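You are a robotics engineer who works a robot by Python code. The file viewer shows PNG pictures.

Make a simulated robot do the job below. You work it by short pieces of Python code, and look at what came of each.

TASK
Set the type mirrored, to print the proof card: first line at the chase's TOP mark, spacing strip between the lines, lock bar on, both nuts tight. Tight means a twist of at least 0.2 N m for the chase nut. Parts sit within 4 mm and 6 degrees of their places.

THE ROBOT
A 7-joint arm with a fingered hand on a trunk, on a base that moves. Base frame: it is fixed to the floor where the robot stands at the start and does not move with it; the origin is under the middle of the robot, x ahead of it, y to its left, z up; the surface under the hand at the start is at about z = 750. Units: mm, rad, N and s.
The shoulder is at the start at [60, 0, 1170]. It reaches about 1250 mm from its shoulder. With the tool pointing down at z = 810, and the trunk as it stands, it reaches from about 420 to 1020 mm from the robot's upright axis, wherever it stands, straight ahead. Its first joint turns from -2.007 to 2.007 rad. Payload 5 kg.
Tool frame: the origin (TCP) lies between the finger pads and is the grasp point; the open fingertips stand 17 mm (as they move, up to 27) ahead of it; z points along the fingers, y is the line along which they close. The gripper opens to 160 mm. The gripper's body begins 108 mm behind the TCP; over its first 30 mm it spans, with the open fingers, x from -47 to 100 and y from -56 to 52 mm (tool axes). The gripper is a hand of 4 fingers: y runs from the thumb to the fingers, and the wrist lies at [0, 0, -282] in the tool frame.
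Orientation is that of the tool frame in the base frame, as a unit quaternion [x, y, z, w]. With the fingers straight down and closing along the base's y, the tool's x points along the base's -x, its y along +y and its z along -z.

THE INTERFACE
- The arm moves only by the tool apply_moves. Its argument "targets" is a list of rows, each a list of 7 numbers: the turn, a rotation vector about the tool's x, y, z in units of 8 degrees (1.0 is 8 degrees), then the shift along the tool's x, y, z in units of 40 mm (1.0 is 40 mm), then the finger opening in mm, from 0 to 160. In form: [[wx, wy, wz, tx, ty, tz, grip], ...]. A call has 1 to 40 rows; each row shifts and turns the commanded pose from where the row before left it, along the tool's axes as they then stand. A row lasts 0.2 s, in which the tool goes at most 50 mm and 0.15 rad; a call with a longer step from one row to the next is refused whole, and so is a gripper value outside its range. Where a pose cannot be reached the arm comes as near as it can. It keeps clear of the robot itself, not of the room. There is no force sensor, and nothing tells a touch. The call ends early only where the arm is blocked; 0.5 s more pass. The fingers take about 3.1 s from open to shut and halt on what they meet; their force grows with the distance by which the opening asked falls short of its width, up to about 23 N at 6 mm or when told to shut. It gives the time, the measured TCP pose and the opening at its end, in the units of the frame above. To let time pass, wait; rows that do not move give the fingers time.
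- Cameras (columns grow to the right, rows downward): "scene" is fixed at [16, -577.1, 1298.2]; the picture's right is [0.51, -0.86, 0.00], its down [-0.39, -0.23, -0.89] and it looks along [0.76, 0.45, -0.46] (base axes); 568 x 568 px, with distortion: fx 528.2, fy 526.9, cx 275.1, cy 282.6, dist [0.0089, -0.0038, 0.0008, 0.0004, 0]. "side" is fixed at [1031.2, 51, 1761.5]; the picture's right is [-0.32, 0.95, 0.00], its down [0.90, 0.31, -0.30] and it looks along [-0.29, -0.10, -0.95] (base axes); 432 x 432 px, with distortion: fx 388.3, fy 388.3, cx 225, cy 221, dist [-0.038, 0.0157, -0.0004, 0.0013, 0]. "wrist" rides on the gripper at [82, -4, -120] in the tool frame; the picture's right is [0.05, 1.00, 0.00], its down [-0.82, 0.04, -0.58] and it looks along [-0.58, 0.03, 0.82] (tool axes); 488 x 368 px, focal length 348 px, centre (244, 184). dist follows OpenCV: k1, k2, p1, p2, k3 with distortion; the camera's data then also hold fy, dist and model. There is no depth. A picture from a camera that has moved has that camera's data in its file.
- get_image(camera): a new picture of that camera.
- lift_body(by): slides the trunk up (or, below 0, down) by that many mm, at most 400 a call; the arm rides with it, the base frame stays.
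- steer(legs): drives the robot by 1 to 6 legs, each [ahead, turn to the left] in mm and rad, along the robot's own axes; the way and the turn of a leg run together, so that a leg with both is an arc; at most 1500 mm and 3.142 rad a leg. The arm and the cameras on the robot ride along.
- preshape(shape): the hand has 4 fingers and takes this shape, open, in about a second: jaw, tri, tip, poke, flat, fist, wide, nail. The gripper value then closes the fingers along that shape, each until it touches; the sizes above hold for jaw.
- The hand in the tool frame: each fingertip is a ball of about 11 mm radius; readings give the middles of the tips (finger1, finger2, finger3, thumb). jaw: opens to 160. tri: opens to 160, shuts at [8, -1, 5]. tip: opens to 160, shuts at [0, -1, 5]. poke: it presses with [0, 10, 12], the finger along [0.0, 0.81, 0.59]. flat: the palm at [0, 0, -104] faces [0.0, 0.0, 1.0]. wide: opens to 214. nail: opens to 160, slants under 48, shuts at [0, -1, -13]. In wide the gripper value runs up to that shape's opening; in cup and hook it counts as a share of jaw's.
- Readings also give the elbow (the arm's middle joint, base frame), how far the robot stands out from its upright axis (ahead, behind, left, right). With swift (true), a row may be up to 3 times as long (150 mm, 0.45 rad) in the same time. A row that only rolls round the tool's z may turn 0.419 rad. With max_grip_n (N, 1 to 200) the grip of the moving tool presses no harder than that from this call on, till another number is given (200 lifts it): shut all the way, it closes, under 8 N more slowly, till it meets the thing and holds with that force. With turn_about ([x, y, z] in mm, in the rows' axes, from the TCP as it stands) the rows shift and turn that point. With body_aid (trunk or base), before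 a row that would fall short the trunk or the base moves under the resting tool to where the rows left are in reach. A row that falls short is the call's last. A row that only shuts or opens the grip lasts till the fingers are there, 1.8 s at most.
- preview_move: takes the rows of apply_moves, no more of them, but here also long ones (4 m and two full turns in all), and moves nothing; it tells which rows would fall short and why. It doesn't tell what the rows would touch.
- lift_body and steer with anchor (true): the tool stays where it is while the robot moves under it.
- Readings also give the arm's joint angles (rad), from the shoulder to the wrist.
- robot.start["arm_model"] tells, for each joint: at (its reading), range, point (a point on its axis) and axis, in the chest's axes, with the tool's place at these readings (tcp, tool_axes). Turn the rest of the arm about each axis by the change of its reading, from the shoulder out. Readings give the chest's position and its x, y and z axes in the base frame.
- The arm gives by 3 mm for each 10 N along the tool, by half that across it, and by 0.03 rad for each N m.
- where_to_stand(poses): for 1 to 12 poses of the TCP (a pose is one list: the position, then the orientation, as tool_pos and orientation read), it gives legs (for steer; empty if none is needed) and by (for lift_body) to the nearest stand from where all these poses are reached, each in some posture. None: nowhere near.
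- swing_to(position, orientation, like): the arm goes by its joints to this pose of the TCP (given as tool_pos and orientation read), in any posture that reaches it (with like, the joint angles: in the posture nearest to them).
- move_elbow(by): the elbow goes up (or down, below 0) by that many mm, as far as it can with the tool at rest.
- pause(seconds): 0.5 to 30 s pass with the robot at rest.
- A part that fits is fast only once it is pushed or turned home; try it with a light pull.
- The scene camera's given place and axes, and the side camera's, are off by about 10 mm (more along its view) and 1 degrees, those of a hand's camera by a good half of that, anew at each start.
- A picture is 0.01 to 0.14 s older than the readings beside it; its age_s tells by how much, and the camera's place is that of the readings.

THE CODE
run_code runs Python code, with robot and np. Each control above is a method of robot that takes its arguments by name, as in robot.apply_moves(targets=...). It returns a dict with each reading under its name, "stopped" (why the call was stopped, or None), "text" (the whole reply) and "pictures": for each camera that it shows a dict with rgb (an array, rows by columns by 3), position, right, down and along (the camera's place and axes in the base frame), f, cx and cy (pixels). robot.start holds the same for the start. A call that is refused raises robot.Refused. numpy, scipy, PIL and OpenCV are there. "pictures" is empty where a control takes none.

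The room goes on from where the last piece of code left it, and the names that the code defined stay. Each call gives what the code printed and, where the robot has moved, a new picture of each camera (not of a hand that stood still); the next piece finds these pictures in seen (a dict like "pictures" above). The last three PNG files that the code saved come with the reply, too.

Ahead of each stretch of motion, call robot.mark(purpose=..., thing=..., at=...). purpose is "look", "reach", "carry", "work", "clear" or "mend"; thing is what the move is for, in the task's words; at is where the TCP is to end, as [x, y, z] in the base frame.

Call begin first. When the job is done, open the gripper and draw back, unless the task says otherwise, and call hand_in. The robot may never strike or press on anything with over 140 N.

Request:
begin()

```text
The code runs in /workdir/runs/start0.
time_s: 0.0
tool_pos: [638.4, -23.1, 1004.4]
orientation: [0.0, 1.0, 0.0, 0.001]
grip_width: 160.3
shape: jaw
fingertips: [[29.6, 89.9, 7.1], [-0.3, 89.8, 6.3], [-30.4, 90.3, 7.1], [0.3, -91.4, 4.0]]
joint angles: [0.389, 0.457, 0.426, 2.007, -0.274, 0.733, -1.368]
elbow: [303.4, -81.3, 1601.8]
trunk travel left (down, up): [-525.0, 465.0]
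robot x, y, heading: [0.5, 1.2, 0.002]
stands out: [700.0, 310.0, 350.0, 350.0]
chest position: [0.7, 0.3, 1170.6]
chest axes: [[1.0, 0.0, -0.0001], [0.0, 1.0, 0.0], [0.0001, 0.0, 1.0]]
at 0 s; pictures: scene, wrist, side
```

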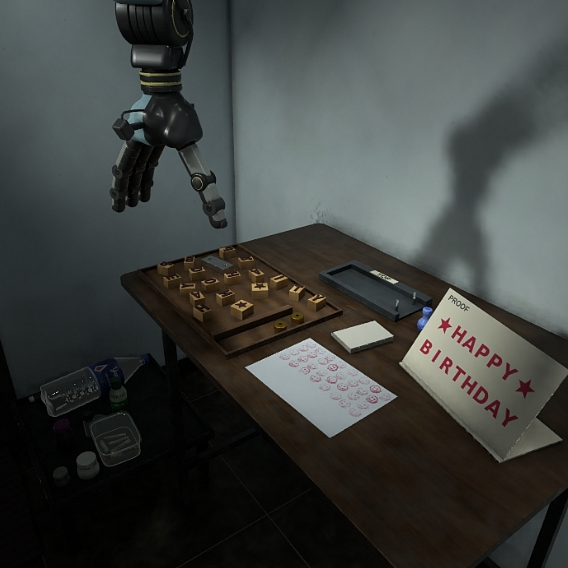

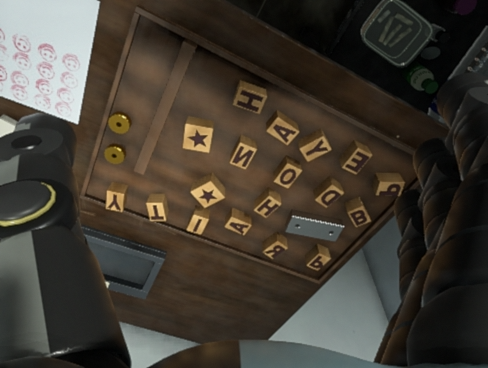

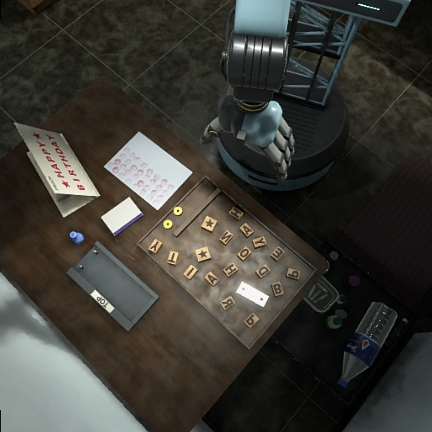

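```python
from PIL import Image
import cv2, pickle
print(robot.start.keys())
for k,v in robot.start.items():
    if k not in('pictures','text'): print(k,v)
P0=robot.start['pictures']
for c,p in P0.items():
    print(c,{k:v for k,v in p.items() if k!='rgb'},p['rgb'].shape)
def crop(p,box,s,fn,gamma=1.0):
    a=p['rgb'] if isinstance(p,dict) else p
    im=Image.fromarray(a).crop(box); im=im.resize((int(im.width*s),int(im.height*s)),Image.LANCZOS)
    if gamma!=1: im=Image.fromarray((255*(np.array(im)/255.)**gamma).astype(np.uint8))
    im.save(fn)
crop(P0['scene'],(120,220,460,390),4,'a.png',0.7)
crop(P0['side'],(50,160,330,360),5,'b.png',0.8)
crop(P0['wrist'],(60,0,440,320),3.5,'c.png',0.8)
```

```text
dict_keys(['stopped', 'text', 'time_s', 'tool_pos', 'orientation', 'grip_width', 'shape', 'fingertips', 'joint angles', 'elbow', 'trunk travel left (down, up)', 'robot x, y, heading', 'stands out', 'chest position', 'chest axes', 'pictures', 'arm_model'])
stopped None
time_s 0.0
tool_pos [638.4, -23.1, 1004.4]
orientation [0.0, 1.0, 0.0, 0.001]
grip_width 160.3
shape jaw
fingertips [[29.6, 89.9, 7.1], [-0.3, 89.8, 6.3], [-30.4, 90.3, 7.1], [0.3, -91.4, 4.0]]
joint angles [0.389, 0.457, 0.426, 2.007, -0.274, 0.733, -1.368]
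elbow [303.4, -81.3, 1601.8]
trunk travel left (down, up) [-525.0, 465.0]
robot x, y, heading [0.5, 1.2, 0.002]
stands out [700.0, 310.0, 350.0, 350.0]
chest position [0.7, 0.3, 1170.6]
chest axes [[1.0, 0.0, -0.0001], [0.0, 1.0, 0.0], [0.0001, 0.0, 1.0]]
arm_model {'at': [0.38991, 0.45693, 0.42621, 2.00643, -0.27489, 0.73321, -1.36747], 'range': [[-1.95477, 1.95477], [-0.31416, 2.70526], [-2.56563, 2.56563], [0.03491, 2.56563], [-2.86234, 2.86234], [-2.00713, 2.00713], [-3.00197, 3.00197]], 'point': [[59.9, 0.0, -99.9], [59.9, 0.0, 0.1], [121.0, -25.2, 134.5], [303.0, -80.7, 430.7], [432.3, -65.9, 349.0], [637.7, -23.4, 116.2], [637.7, -23.3, 46.2]], 'axis': [[0.0001, 0.0, -1.0], [0.3802, 0.9249, 0.0001], [0.408, -0.1678, 0.8974], [0.003, 0.9832, 0.1824], [0.6555, 0.1358, -0.7429], [-0.202, 0.9794, 0.0008], [0.0, 0.0008, -1.0]], 'slides': [False, False, False, False, False, False, False], 'tcp': [637.7, -23.1, -165.5], 'tool_axes': [[-1.0, -0.0002, 0.0], [-0.0002, 1.0, 0.0008], [0.0, 0.0008, -1.0]]}
scene {'position': array([  16. , -577.1, 1298.2]), 'right': array([ 0.5098, -0.8603,  0.    ]), 'down': array([-0.3945, -0.2338, -0.8886]), 'along': array([ 0.7645,  0.453 , -0.4586]), 'f': 528.2, 'cx': 275.1, 'cy': 282.6, 'fy': 526.9, 'dist': array([ 0.0089, -0.0038,  0.0008,  0.0004,  0.    ]), 'model': 'radial', 'age_s': 0.027} (568, 568, 3)
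wrist {'position': array([ 555.1,  -29.4, 1125.3]), 'right': array([-5.220e-02,  9.987e-01,  3.000e-04]), 'down': array([0.8161, 0.0424, 0.5764]), 'along': array([ 0.5757,  0.0303, -0.8171]), 'f': 347.6, 'cx': 244.0, 'cy': 184.0, 'age_s': 0.039} (368, 488, 3)
side {'position': array([1031.2,   51. , 1761.5]), 'right': array([-0.3223,  0.9466,  0.    ]), 'down': array([ 0.9022,  0.3072, -0.3027]), 'along': array([-0.2865, -0.0976, -0.9531]), 'f': 388.3, 'cx': 225.0, 'cy': 221.0, 'fy': 388.3, 'dist': array([-0.038 ,  0.0157, -0.0004,  0.0013,  0.    ]), 'model': 'radial', 'age_s': 0.029} (432, 432, 3)
at 0 s; pictures: a.png, b.png, c.png
```

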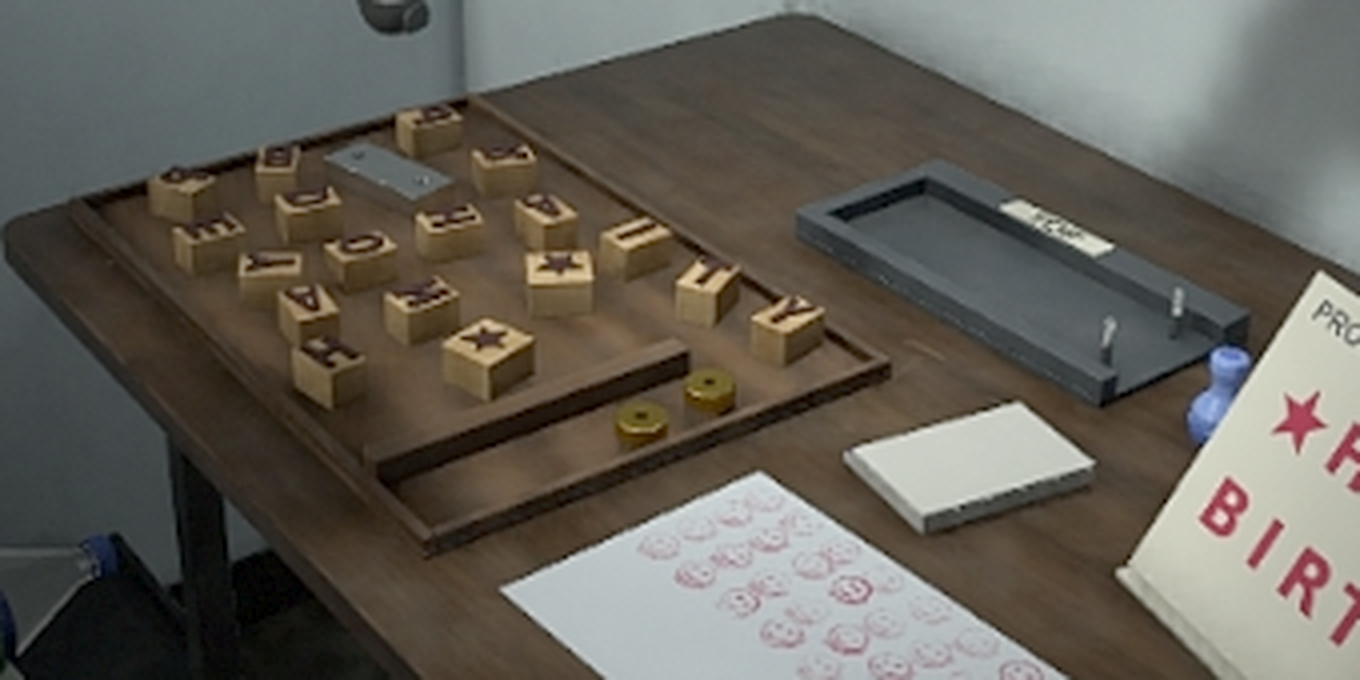

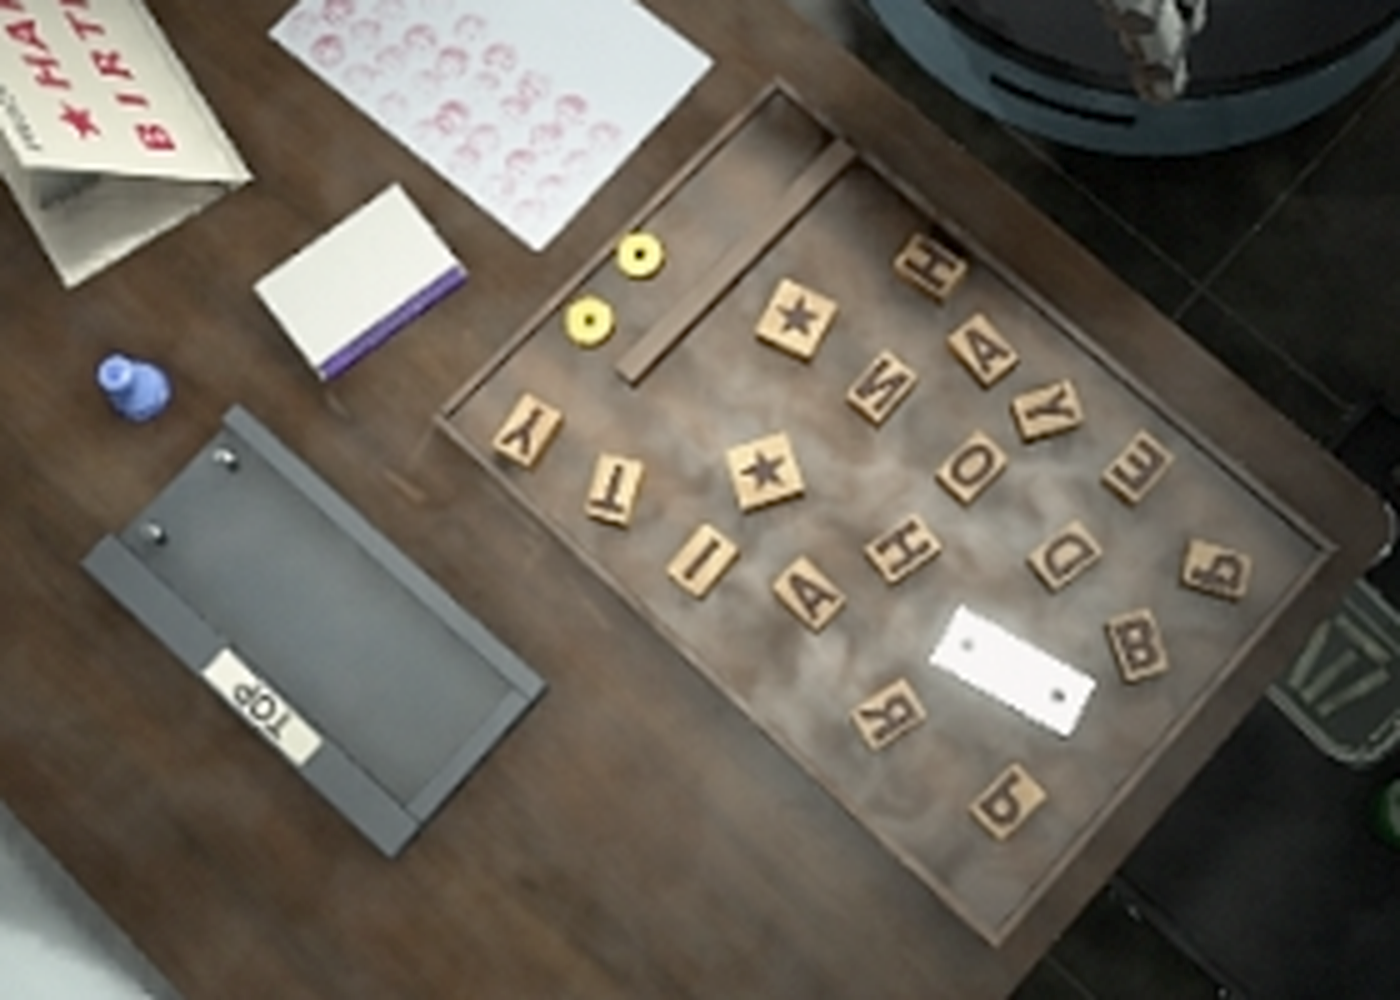

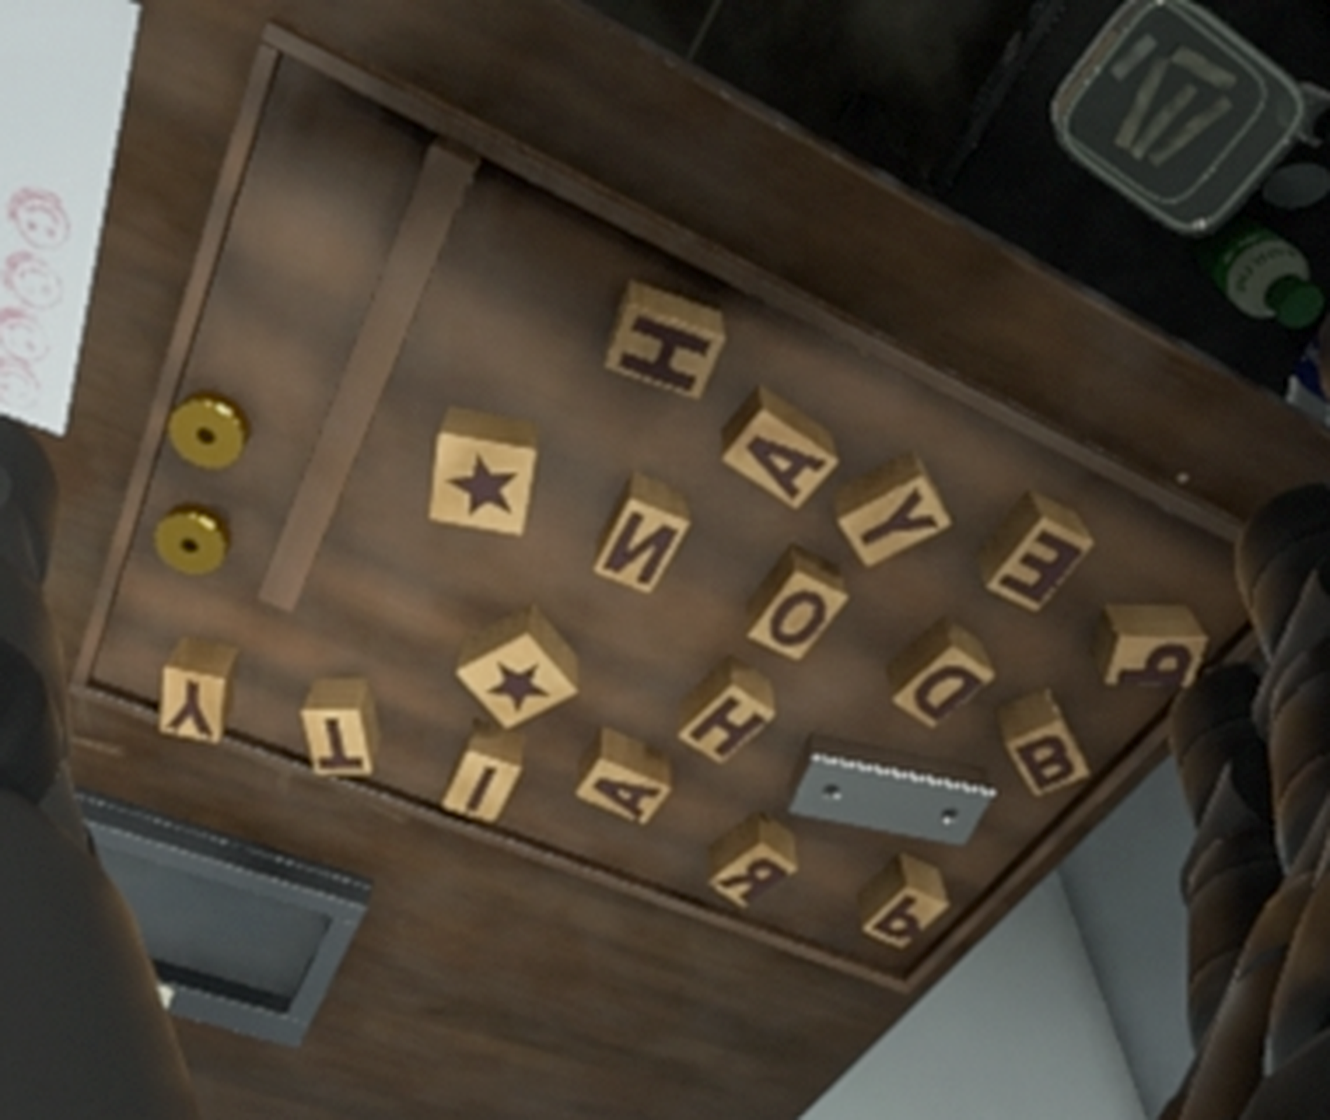

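```python
crop(P0['scene'],(380,270,568,480),6,'a.png',0.8)
crop(P0['scene'],(305,245,445,335),10,'b.png',0.7)
crop(P0['side'],(55,230,175,340),11,'c.png',0.8)
```

```text
at 0 s; pictures: a.png, b.png, c.png
```

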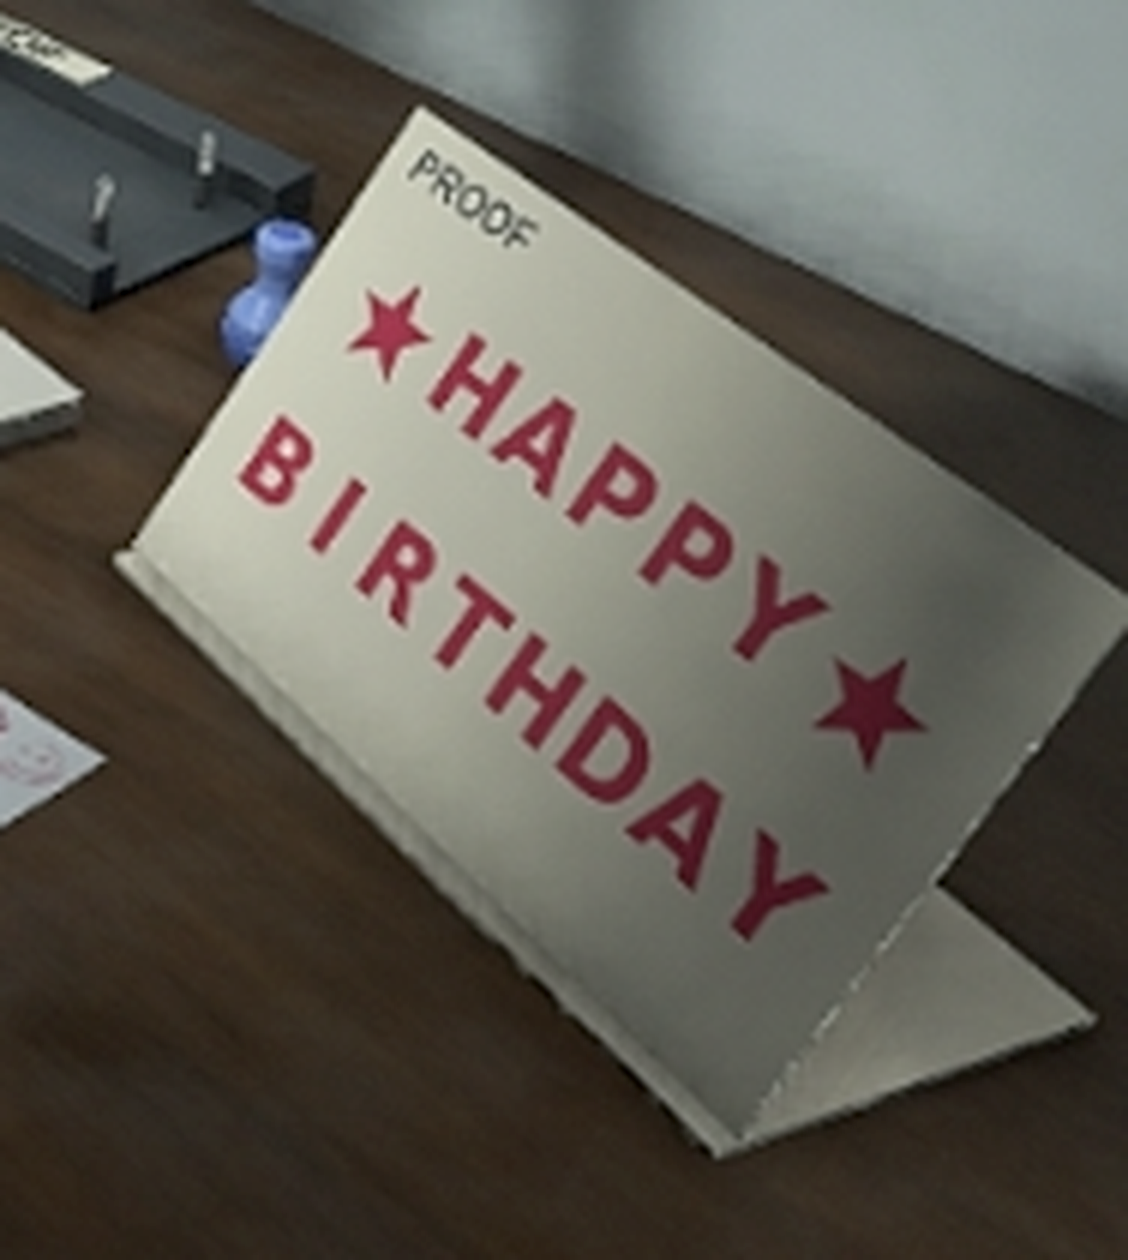

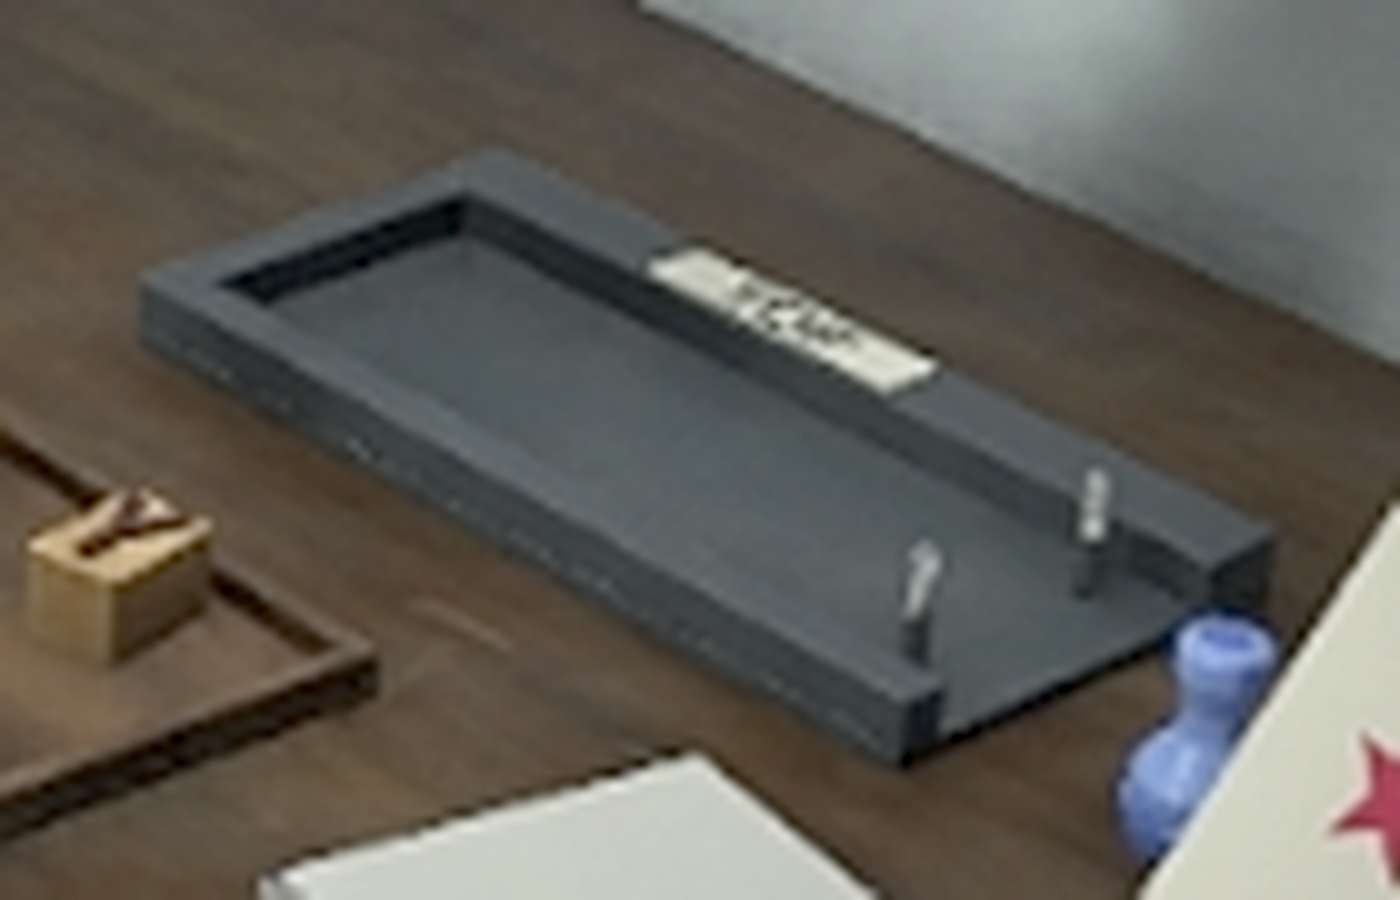

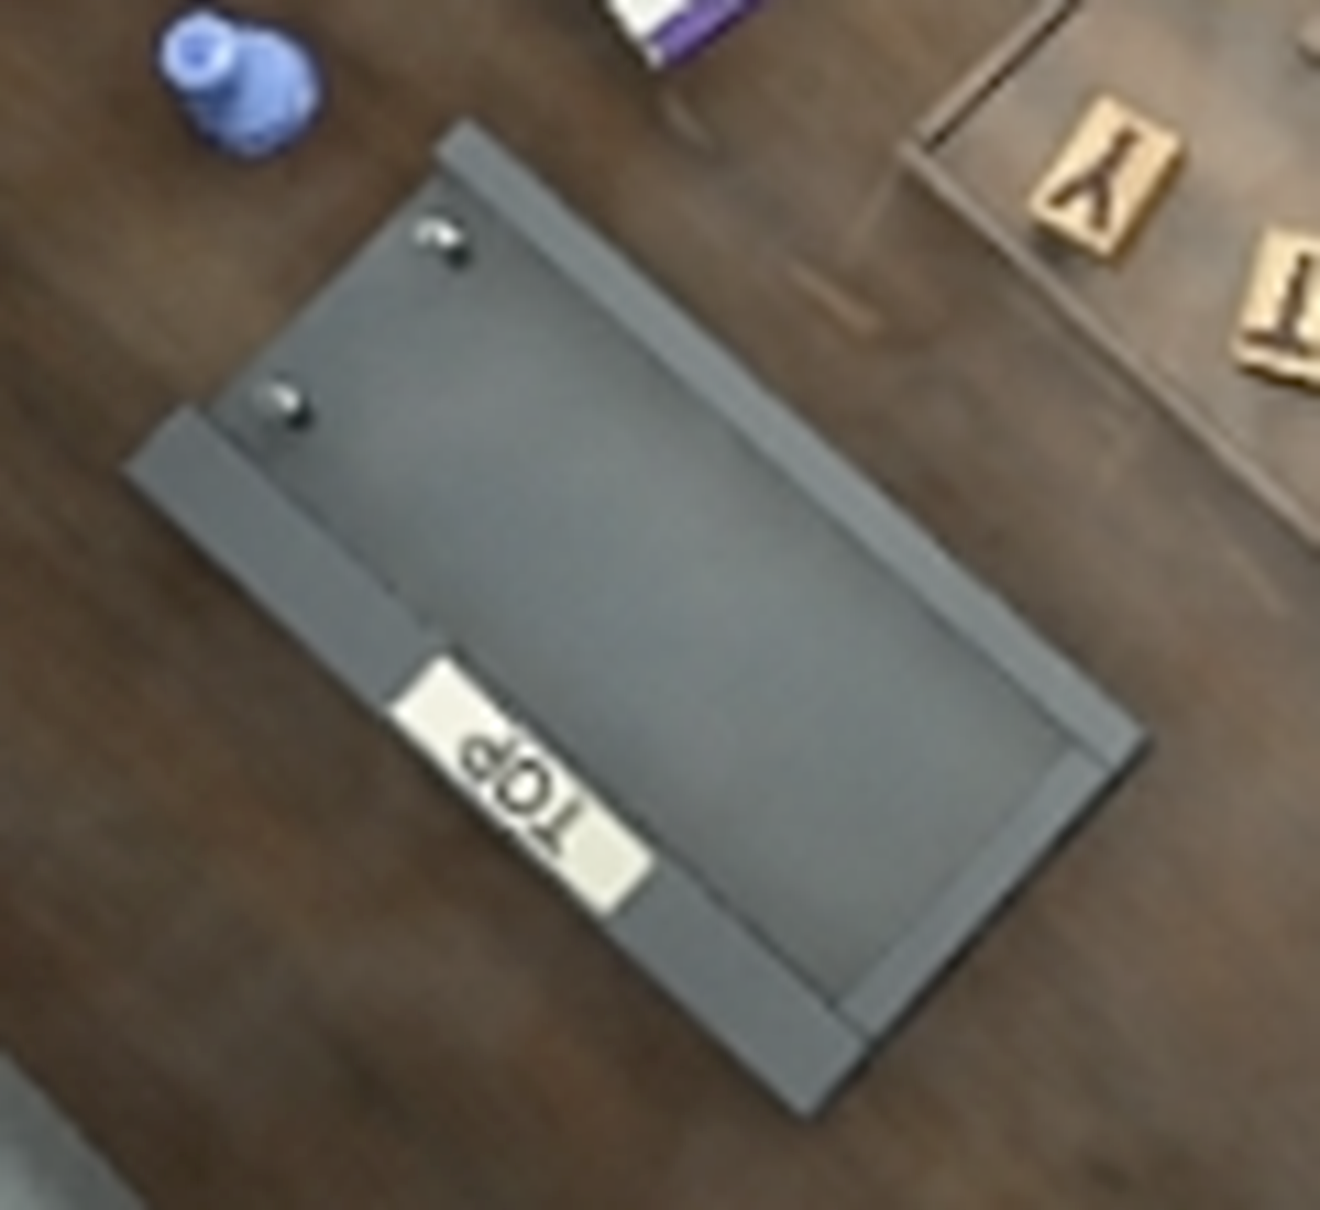

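```python
from scipy.spatial.transform import Rotation as Rot
from scipy.optimize import least_squares
class Cam:
    def __init__(s,p):
        s.C=np.array(p['position'],float); R=np.array([p['right'],p['down'],p['along']],float)
        U,_,Vt=np.linalg.svd(R); s.R=U@Vt
        s.K=np.array([[p['f'],0,p['cx']],[0,p.get('fy',p['f']),p['cy']],[0,0,1.]]); s.d=np.array(p.get('dist',np.zeros(5)),float); s.rgb=p['rgb']
    def adj(s,x):
        import copy; c=copy.copy(s); c.C=s.C+x[:3]; c.R=s.R@Rot.from_rotvec(x[3:6]).as_matrix().T; return c
    def proj(s,X):
        X=np.asarray(X,float); sh=X.shape[:-1]; Y=(X.reshape(-1,3)-s.C)@s.R.T
        x=Y[:,0]/Y[:,2]; y=Y[:,1]/Y[:,2]; r2=x*x+y*y; k1,k2,p1,p2,k3=s.d
        f=1+k1*r2+k2*r2*r2+k3*r2**3
        xd=x*f+2*p1*x*y+p2*(r2+2*x*x); yd=y*f+p1*(r2+2*y*y)+2*p2*x*y
        return np.stack([s.K[0,0]*xd+s.K[0,2],s.K[1,1]*yd+s.K[1,2]],-1).reshape(*sh,2)
    def ray(s,uv):
        uv=np.asarray(uv,float).reshape(-1,1,2); n=cv2.undistortPoints(uv,s.K,s.d).reshape(-1,2)
        d=np.c_[n,np.ones(len(n))]@s.R; return d/np.linalg.norm(d,axis=1,keepdims=True)
    def onz(s,uv,z):
        d=s.ray(uv); t=(z-s.C[2])/d[:,2]; return (s.C+d*t[:,None]).squeeze()
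def tri(obs):
    A=np.zeros((3,3));b=np.zeros(3)
    for c,uv in obs:
        d=c.ray(uv)[0]; M=np.eye(3)-np.outer(d,d); A+=M;b+=M@c.C
    X=np.linalg.solve(A,b); return X,[np.round(c.proj(X)-uv,2) for c,uv in obs]
sc,sd,wr=Cam(P0['scene']),Cam(P0['side']),Cam(P0['wrist'])
# points from enlarged pics
def S(x,y): return np.array([120+x/4-.5,220+y/4-.5])
def D(x,y): return np.array([50+x/5-.5,160+y/5-.5])
def W(x,y): return np.array([60+x/3.5-.5,y/3.5-.5])
pts={'star1':(S(488,338),D(797,319),W(482,487)),'star2':(S(560,265),D(765,470),W(517,686)),'nut1':(S(641,415),D(639,254),W(206,435)),'nut2':(S(710,382),D(589,320),W(190,545)),
'O':(S(361,244),D(972,467),W(797,618)),'hole1':(S(422,181),D(967,644),W(832,793)),'hole2':(S(358,156),D(1058,695),W(950,816)),'H':(S(331,351),D(932,267),W(666,355))}
for k,(a,b,c) in pts.items():
    print(k,*tri([(sc,a),(sd,b),(wr,c)]))
```

```text
star1 [747.75446677 -75.67755005 786.62877959] [array([3.42, 3.72]), array([ 5.27, -2.14]), array([-3.94,  9.38])]
star2 [829.83707452 -64.8664732  784.75670845] [array([3.1 , 4.31]), array([ 5.13, -2.08]), array([-3.02,  9.57])]
nut1 [ 739.16401077 -166.64008132  776.5521794 ] [array([3.74, 3.69]), array([ 6.11, -1.28]), array([-6.25,  9.3 ])]
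nut2 [ 782.44720741 -179.16167791  774.91046495] [array([3.5 , 4.05]), array([ 6.06, -1.19]), array([-5.85,  9.57])]
O [792.96972175  33.51732833 787.37319902] [array([3.57, 4.32]), array([ 4.53, -2.92]), array([-1.06,  9.59])]
hole1 [880.24002088  58.68078546 780.38376414] [array([2.73, 4.77]), array([ 4.31, -2.58]), array([-0.97,  9.69])]
hole2 [889.55201516 108.80373338 780.10555378] [array([3.23, 4.78]), array([ 4.03, -2.79]), array([0.53, 9.3 ])]
H [697.99868074 -19.16583198 789.11047148] [array([3.48, 3.02]), array([ 4.57, -2.41]), array([-3.19,  8.4 ])]
at 0 s; pictures: none, as the robot has not moved
```

```python
def Sc(x,y): return np.array([305+x/10-.5,245+y/10-.5])
def Dc(x,y): return np.array([55+x/11-.5,230+y/11-.5])
pts={'star1':(S(488,338),D(797,319),W(482,487)),'star2':(S(560,265),D(765,470),W(517,686)),'nut1':(S(641,415),D(639,254),W(206,435)),'nut2':(S(710,382),D(589,320),W(190,545)),
'O':(S(361,244),D(972,467),W(797,618)),'hole1':(S(422,181),D(967,644),W(832,793)),'hole2':(S(358,156),D(1058,695),W(950,816)),'H':(S(331,351),D(932,267),W(666,355)),
'H2':(S(449,217),D(902,549),W(727,725)),'N':(S(422,296),D(881,389),W(642,548)),'I':(S(636,233),D(703,562),W(483,791)),
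'tr1':(S(428,541),D(778,80),W(268,24)),'tr2':(S(891,359),D(435,423),W(72,692)),'tr3':(S(476,94),D(996,942),W(905,990)),'tr4':(S(70,201),D(1336,546),None),
'pap1':(S(500,589),D(713,63),W(141,5)),'pap2':(S(760,471),D(539,251),W(64,436)),
'ch1':(Sc(140,279),Dc(1148,736),W(366,905)),'ch2':(Sc(493,146),Dc(805,1118),W(302,1046)),'ch3':(Sc(1275,533),Dc(124,467),None),'ch4':(Sc(905,708),Dc(467,117),None),
'chi':(Sc(465,190),Dc(836,1006),W(288,1013)),'chi2':(Sc(212,287),Dc(1073,742),W(333,917)),
'st1':(Sc(925,545),Dc(432,232),None),'st2':(Sc(1097,472),Dc(277,397),None),
'sb1':(Sc(915,660),Dc(458,255),None),'sb2':(Sc(1087,595),Dc(300,417),None),
'se1':(S(672,339),D(616,371),W(258,598)),'se2':(S(689,350),D(634,383),W(292,612)),
}
names=list(pts); cams0=[sc,sd,wr]
X0=np.array([tri([(c,u) for c,u in zip(cams0,pts[k]) if u is not None])[0] for k in names])
groups=[['star1','star2','O','H','H2','N','I'],['tr1','tr2','tr3','tr4'],['ch1','ch2','ch3','ch4','chi','chi2'],['pap1','pap2'],['nut1','nut2'],['hole1','hole2']]
def res(x):
    cs=[c.adj(x[6*i:6*i+6]) for i,c in enumerate(cams0)]; X=x[18:].reshape(-1,3); r=[]
    for j,k in enumerate(names):
        for c,u in zip(cs,pts[k]):
            if u is not None: r+=list((c.proj(X[j])-u)/0.4)
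    for i,(a,b) in enumerate([(8,.012),(8,.012),(4,.007)]):
        r+=list(x[6*i:6*i+3]/a)+list(x[6*i+3:6*i+6]/b)
    for g in groups:
        z=np.array([X[names.index(k),2] for k in g]); r+=list((z-z.mean())/0.3)
    r.append((X[names.index('pap1'),2]-750.5)/4)
    return np.array(r)
o=least_squares(res,np.r_[np.zeros(18),X0.ravel()],loss='soft_l1',x_scale='jac')
np.set_printoptions(precision=2,suppress=True,linewidth=160)
print(o.cost)
for i in range(3): print(o.x[6*i:6*i+3],np.degrees(o.x[6*i+3:6*i+6]))
cs=[c.adj(o.x[6*i:6*i+6]) for i,c in enumerate(cams0)]; X=o.x[18:].reshape(-1,3)
for j,k in enumerate(names): print(k,X[j],[np.round(c.proj(X[j])-u,1) for c,u in zip(cs,pts[k]) if u is not None])
```

```text
49.25644061865144
[ 3.41 -6.37  0.97] [-0.82  0.64  0.01]
[ -1.     2.48 -13.51] [ 0.23  0.23 -0.65]
[-0.54  0.66  8.02] [-0.66 -0.53 -0.09]
star1 [751.29 -77.58 773.1 ] [array([0.1, 0.4]), array([-0.1, -0. ]), array([0.1, 0. ])]
star2 [834.16 -66.88 773.08] [array([ 0.1, -0.1]), array([-0.2,  0.3]), array([ 0.1, -0.3])]
nut1 [ 741.07 -170.04  765.53] [array([0.1, 0.1]), array([0.2, 0.1]), array([-0., -0.])]
nut2 [ 784.36 -182.71  765.45] [array([-0. , -0.2]), array([0.1, 0.1]), array([-0.1, -0.1])]
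O [798.    33.84 773.05] [array([0.3, 0.3]), array([ 0.1, -0.2]), array([0.2, 0.1])]
hole1 [885.67  58.79 767.8 ] [array([-0.3, -0.1]), array([0.1, 0.3]), array([-0.2, -0.1])]
hole2 [895.14 109.17 767.76] [array([ 0.3, -0.4]), array([-0., -0.]), array([ 0.1, -0.2])]
H [701.73 -19.15 773.07] [array([-0.2,  0.3]), array([-0.2,  0.1]), array([0. , 0.1])]
H2 [849.04  13.11 772.98] [array([0.2, 0. ]), array([ 0.3, -0.4]), array([0. , 0.2])]
N [772.1  -23.31 772.9 ] [array([ 0.1, -0.6]), array([ 0.3, -0.5]), array([-0.1,  0.1])]
I [888.21 -81.11 772.99] [array([ 0.1, -0.6]), array([-0.1, -0. ]), array([ 0. , -0.2])]
tr1 [ 617.26 -135.46  757.79] [array([-0.2, -0. ]), array([-0.2, -0.4]), array([-0. ,  0.1])]
tr2 [ 860.09 -243.56  757.81] [array([-0.1,  0. ]), array([-0.5, -0.5]), array([0.1, 0.1])]
tr3 [1018.2   113.75  757.86] [array([-0.8,  0.2]), array([-0.6,  0.1]), array([0. , 0.1])]
tr4 [776.87 224.33 757.88] [array([-0.2,  0.1]), array([-0.2,  0.2])]
pap1 [ 615.8  -173.8   748.04] [array([0., 0.]), array([0.3, 0.1]), array([-0.1,  0. ])]
pap2 [ 752.91 -226.65  748.  ] [array([-0.1, -0.3]), array([0. , 0.6]), array([-0.1, -0.2])]
ch1 [ 969.51 -136.35  763.39] [array([-0. ,  0.1]), array([-0.1, -0.2]), array([0.1, 0.2])]
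ch2 [1073.01 -176.88  763.45] [array([0. , 0.2]), array([0.6, 0.1]), array([-0.2,  0.1])]
ch3 [ 987.9  -385.3   763.48] [array([0.1, 0.1]), array([0.2, 0.1])]
ch4 [ 884.39 -343.29  763.4 ] [array([ 0.1, -0.1]), array([ 0.1, -0.1])]
chi [1048.1  -180.54  763.41] [array([0. , 0.2]), array([ 0.2, -0. ]), array([-0.1,  0.3])]
chi2 [ 976.79 -151.58  763.45] [array([ 0.4, -0.4]), array([0. , 0.1]), array([ 0.1, -0.4])]
st1 [ 915.59 -333.7   781.05] [array([-0.2,  0. ]), array([-0.3,  0. ])]
st2 [ 962.9  -352.95  780.44] [array([-0.3,  0.1]), array([-0.6,  0. ])]
sb1 [ 915.49 -335.14  755.21] [array([-0.,  0.]), array([-0.,  0.])]
sb2 [ 962.99 -355.54  752.59] [array([ 0.1, -0. ]), array([ 0.2, -0. ])]
se1 [ 800.82 -158.69  772.9 ] [array([2.8, 0.2]), array([ 0.7, -2.5]), array([0.2, 0.2])]
se2 [ 815.82 -152.39  758.1 ] [array([-0.7, -0.3]), array([-2. ,  2.6]), array([-0.1, -0.3])]
at 0 s; pictures: none, as the robot has not moved
```

```python
scA,sdA,wrA=cs
def topview(cam,O,ang,z,ur,vr,s,fn=None,grid=10,gamma=0.8,lab=50):
    u=np.array([np.cos(ang),np.sin(ang)]); v=np.array([-u[1],u[0]])
    us=np.arange(ur[0],ur[1],1/s); vs=np.arange(vr[1],vr[0],-1/s)
    U,V=np.meshgrid(us,vs); XY=np.array(O[:2])+U[...,None]*u+V[...,None]*v
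    px=cam.proj(np.dstack([XY,np.full(U.shape,z)])).astype(np.float32)
    im=cv2.remap(cam.rgb,px[...,0],px[...,1],cv2.INTER_CUBIC)
    im=(255*(im/255.)**gamma).astype(np.uint8)
    if grid:
        for a in np.arange(np.ceil(ur[0]/grid)*grid,ur[1],grid):
            for b in np.arange(np.ceil(vr[0]/grid)*grid,vr[1],grid):
                p=(int(round((a-ur[0])*s)),int(round((vr[1]-b)*s))); big=(a%lab==0 and b%lab==0)
                cv2.circle(im,p,2 if big else 1,(255,0,0) if big else (0,255,255),-1)
                if big: cv2.putText(im,'%d,%d'%(a,b),(p[0]+3,p[1]-3),0,0.4,(0,255,0),1)
    if fn: Image.fromarray(im).save(fn)
    return im
angC=np.arctan2(-208.4,-85.1); OC=np.array([1048.1,-180.5])
print(np.degrees(angC))
topview(sdA,OC,angC,763.4,(-30,230),(-110,40),5,'a.png')
topview(sdA,OC,angC,773,(-300,140),(-420,-120),3.2,'b.png',grid=50)
topview(wrA,OC,angC,773,(-300,140),(-420,-120),3.2,'c.png',grid=50)
```

```text
-112.21261615461916
at 0 s; pictures: a.png, b.png, c.png
```

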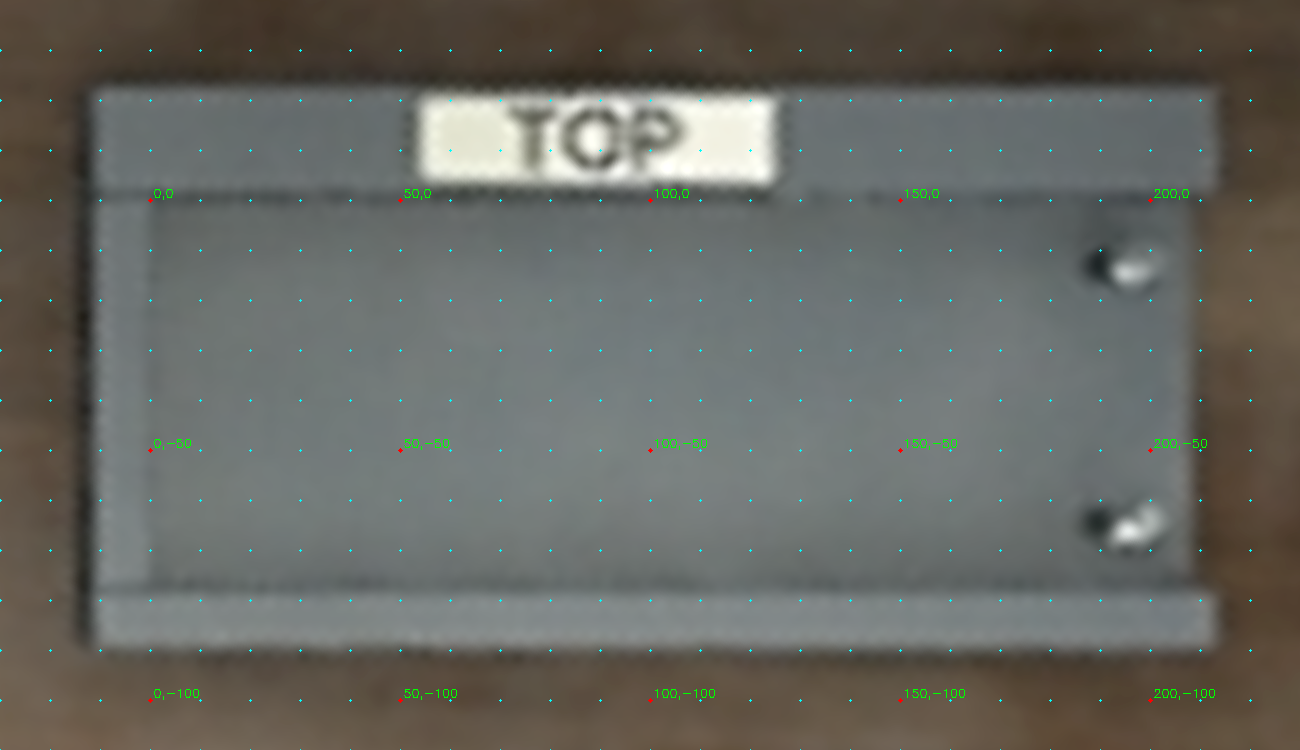

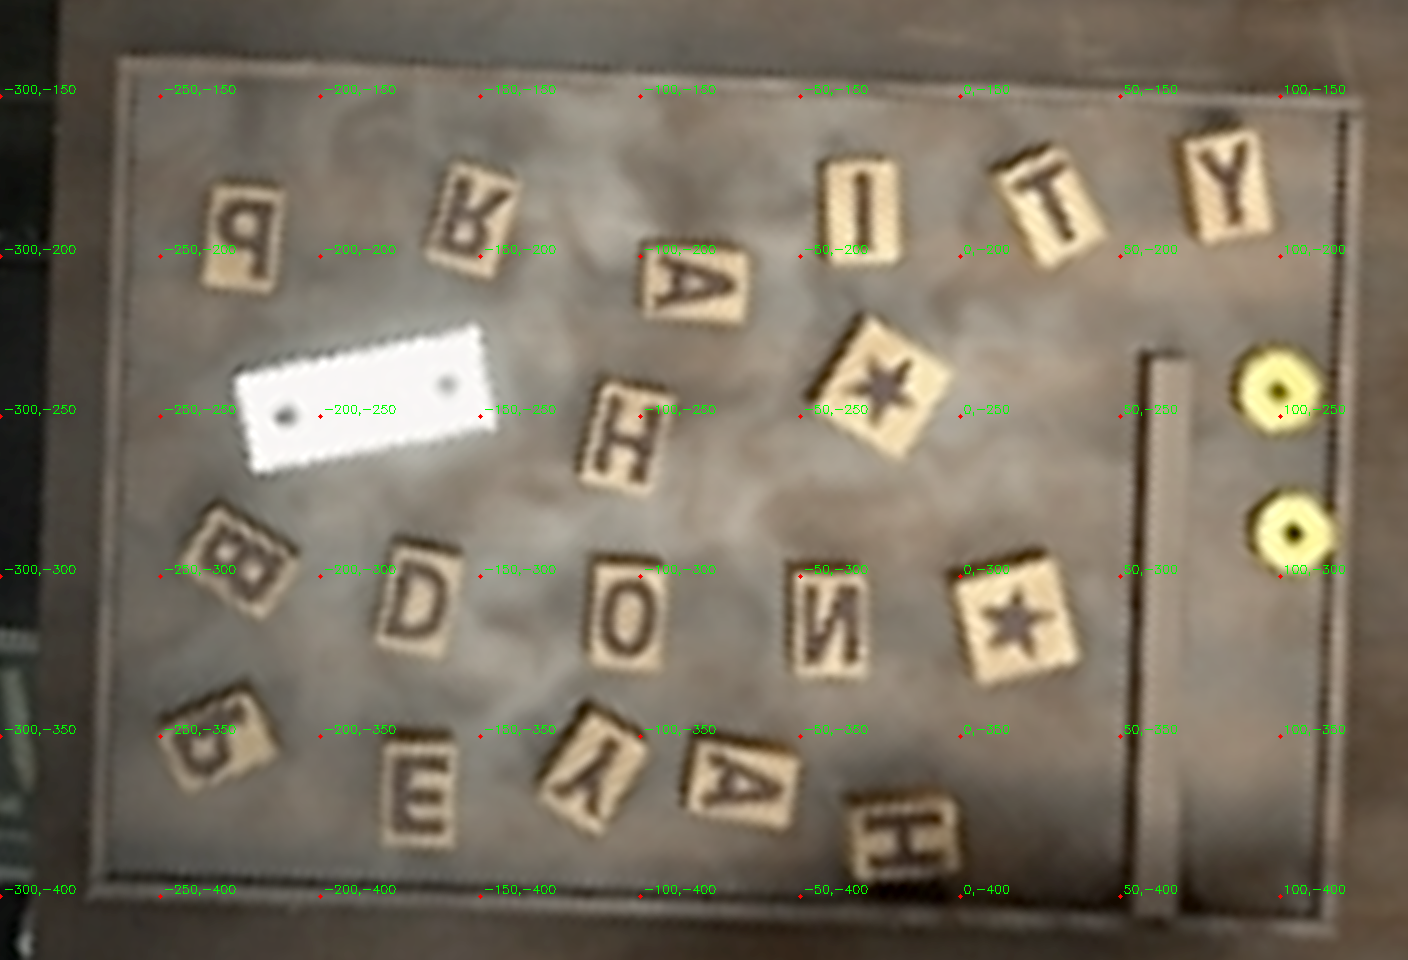

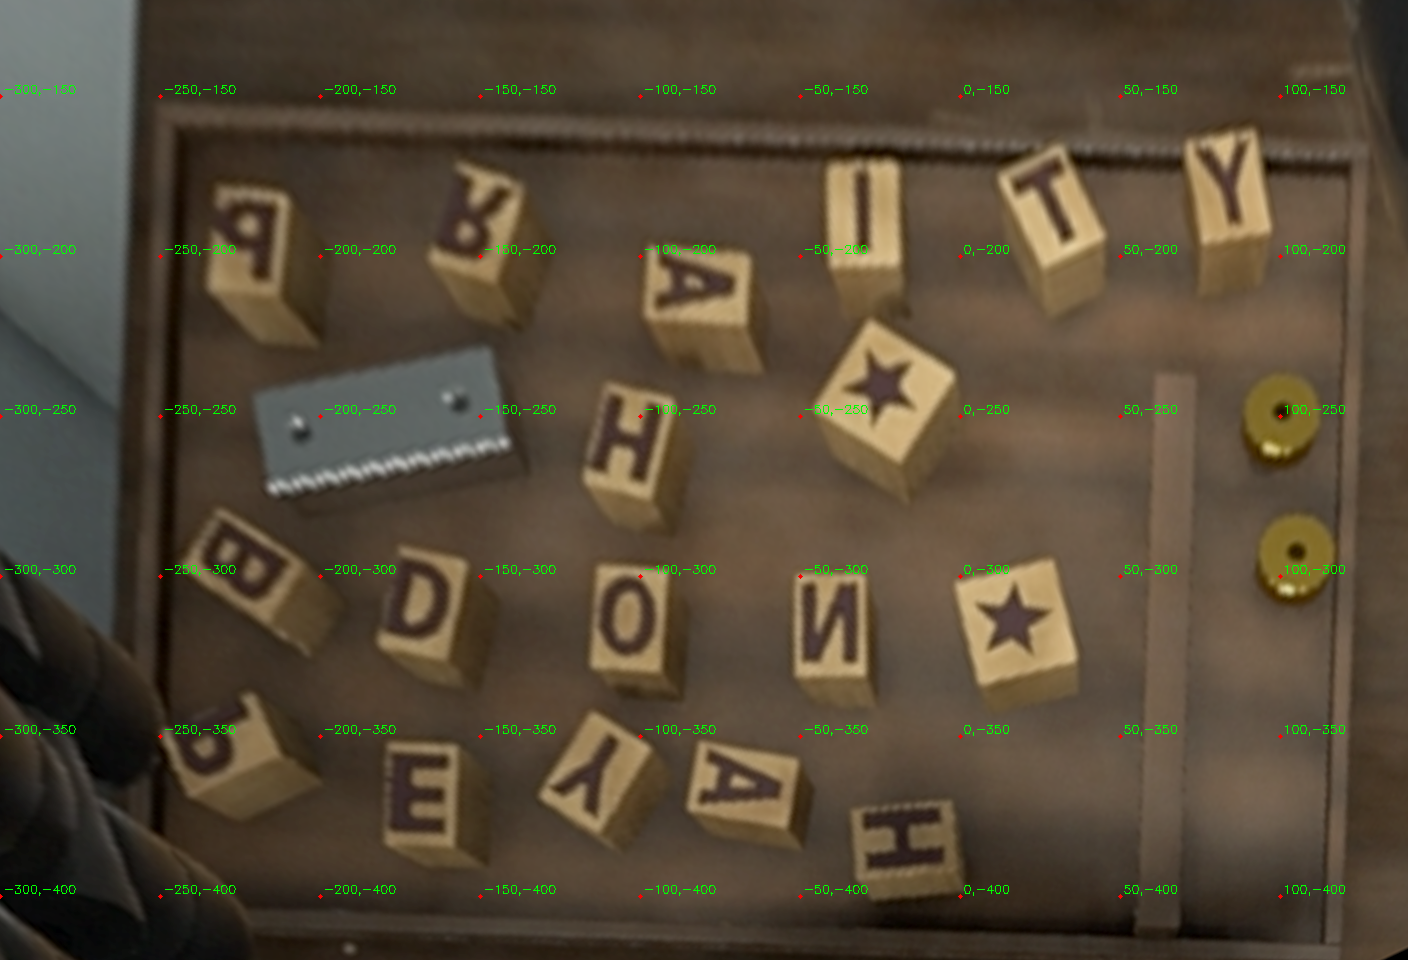

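```python
crop(P0['scene'],(0,0,568,568),2.2,'a.png',0.45)
crop(P0['side'],(0,0,432,432),2.8,'b.png',0.5)
uC=np.array([np.cos(angC),np.sin(angC),0]); vC=np.array([-uC[1],uC[0],0])
def c2b(u,v,z): return np.array([OC[0],OC[1],0])+u*uC+v*vC+np.array([0,0,z])
def b2c(X): d=np.asarray(X)-np.array([OC[0],OC[1],0]); return np.stack([d@uC,d@vC,np.asarray(X)[...,2]],-1)
def Rdown(psi):
    y=np.array([np.cos(psi),np.sin(psi),0]); z=np.array([0,0,-1.]); return np.c_[np.cross(y,z),y,z]
def pose(p,R): return [float(a) for a in p]+[float(a) for a in Rot.from_matrix(R).as_quat()]
ps=[pose(c2b(16,-16,765),Rdown(angC+np.pi/2)),pose(c2b(193,-13,765),Rdown(angC+np.pi/2)),pose(c2b(16,-16,850),Rdown(angC+np.pi/2)),pose(c2b(-17,-382,765),Rdown(angC)),pose(c2b(-230,-350,765),Rdown(angC+np.radians(205))),pose(c2b(63,-320,765),Rdown(angC))]
print(robot.where_to_stand(poses=ps))
print('table edge',scA.onz([[121,280],[250,420],[380,560]],748))
print('leg foot',scA.onz([[176,480]],0))
```

```text
{'stopped': None, 'text': 'legs: [[0.0, -0.321], [237.2, 0.0], [0.0, 0.321]]\nby: 0.0', 'legs': [[0.0, -0.321], [237.2, 0.0], [0.0, 0.321]], 'by': 0.0, 'pictures': {}}
table edge [[ 735.9   233.75  748.  ]
 [ 512.83 -251.89  748.  ]
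 [ 401.72 -496.72  748.  ]]
leg foot [847.43 249.36   0.  ]
at 0 s; pictures: scene, wrist, side, a.png, b.png
```

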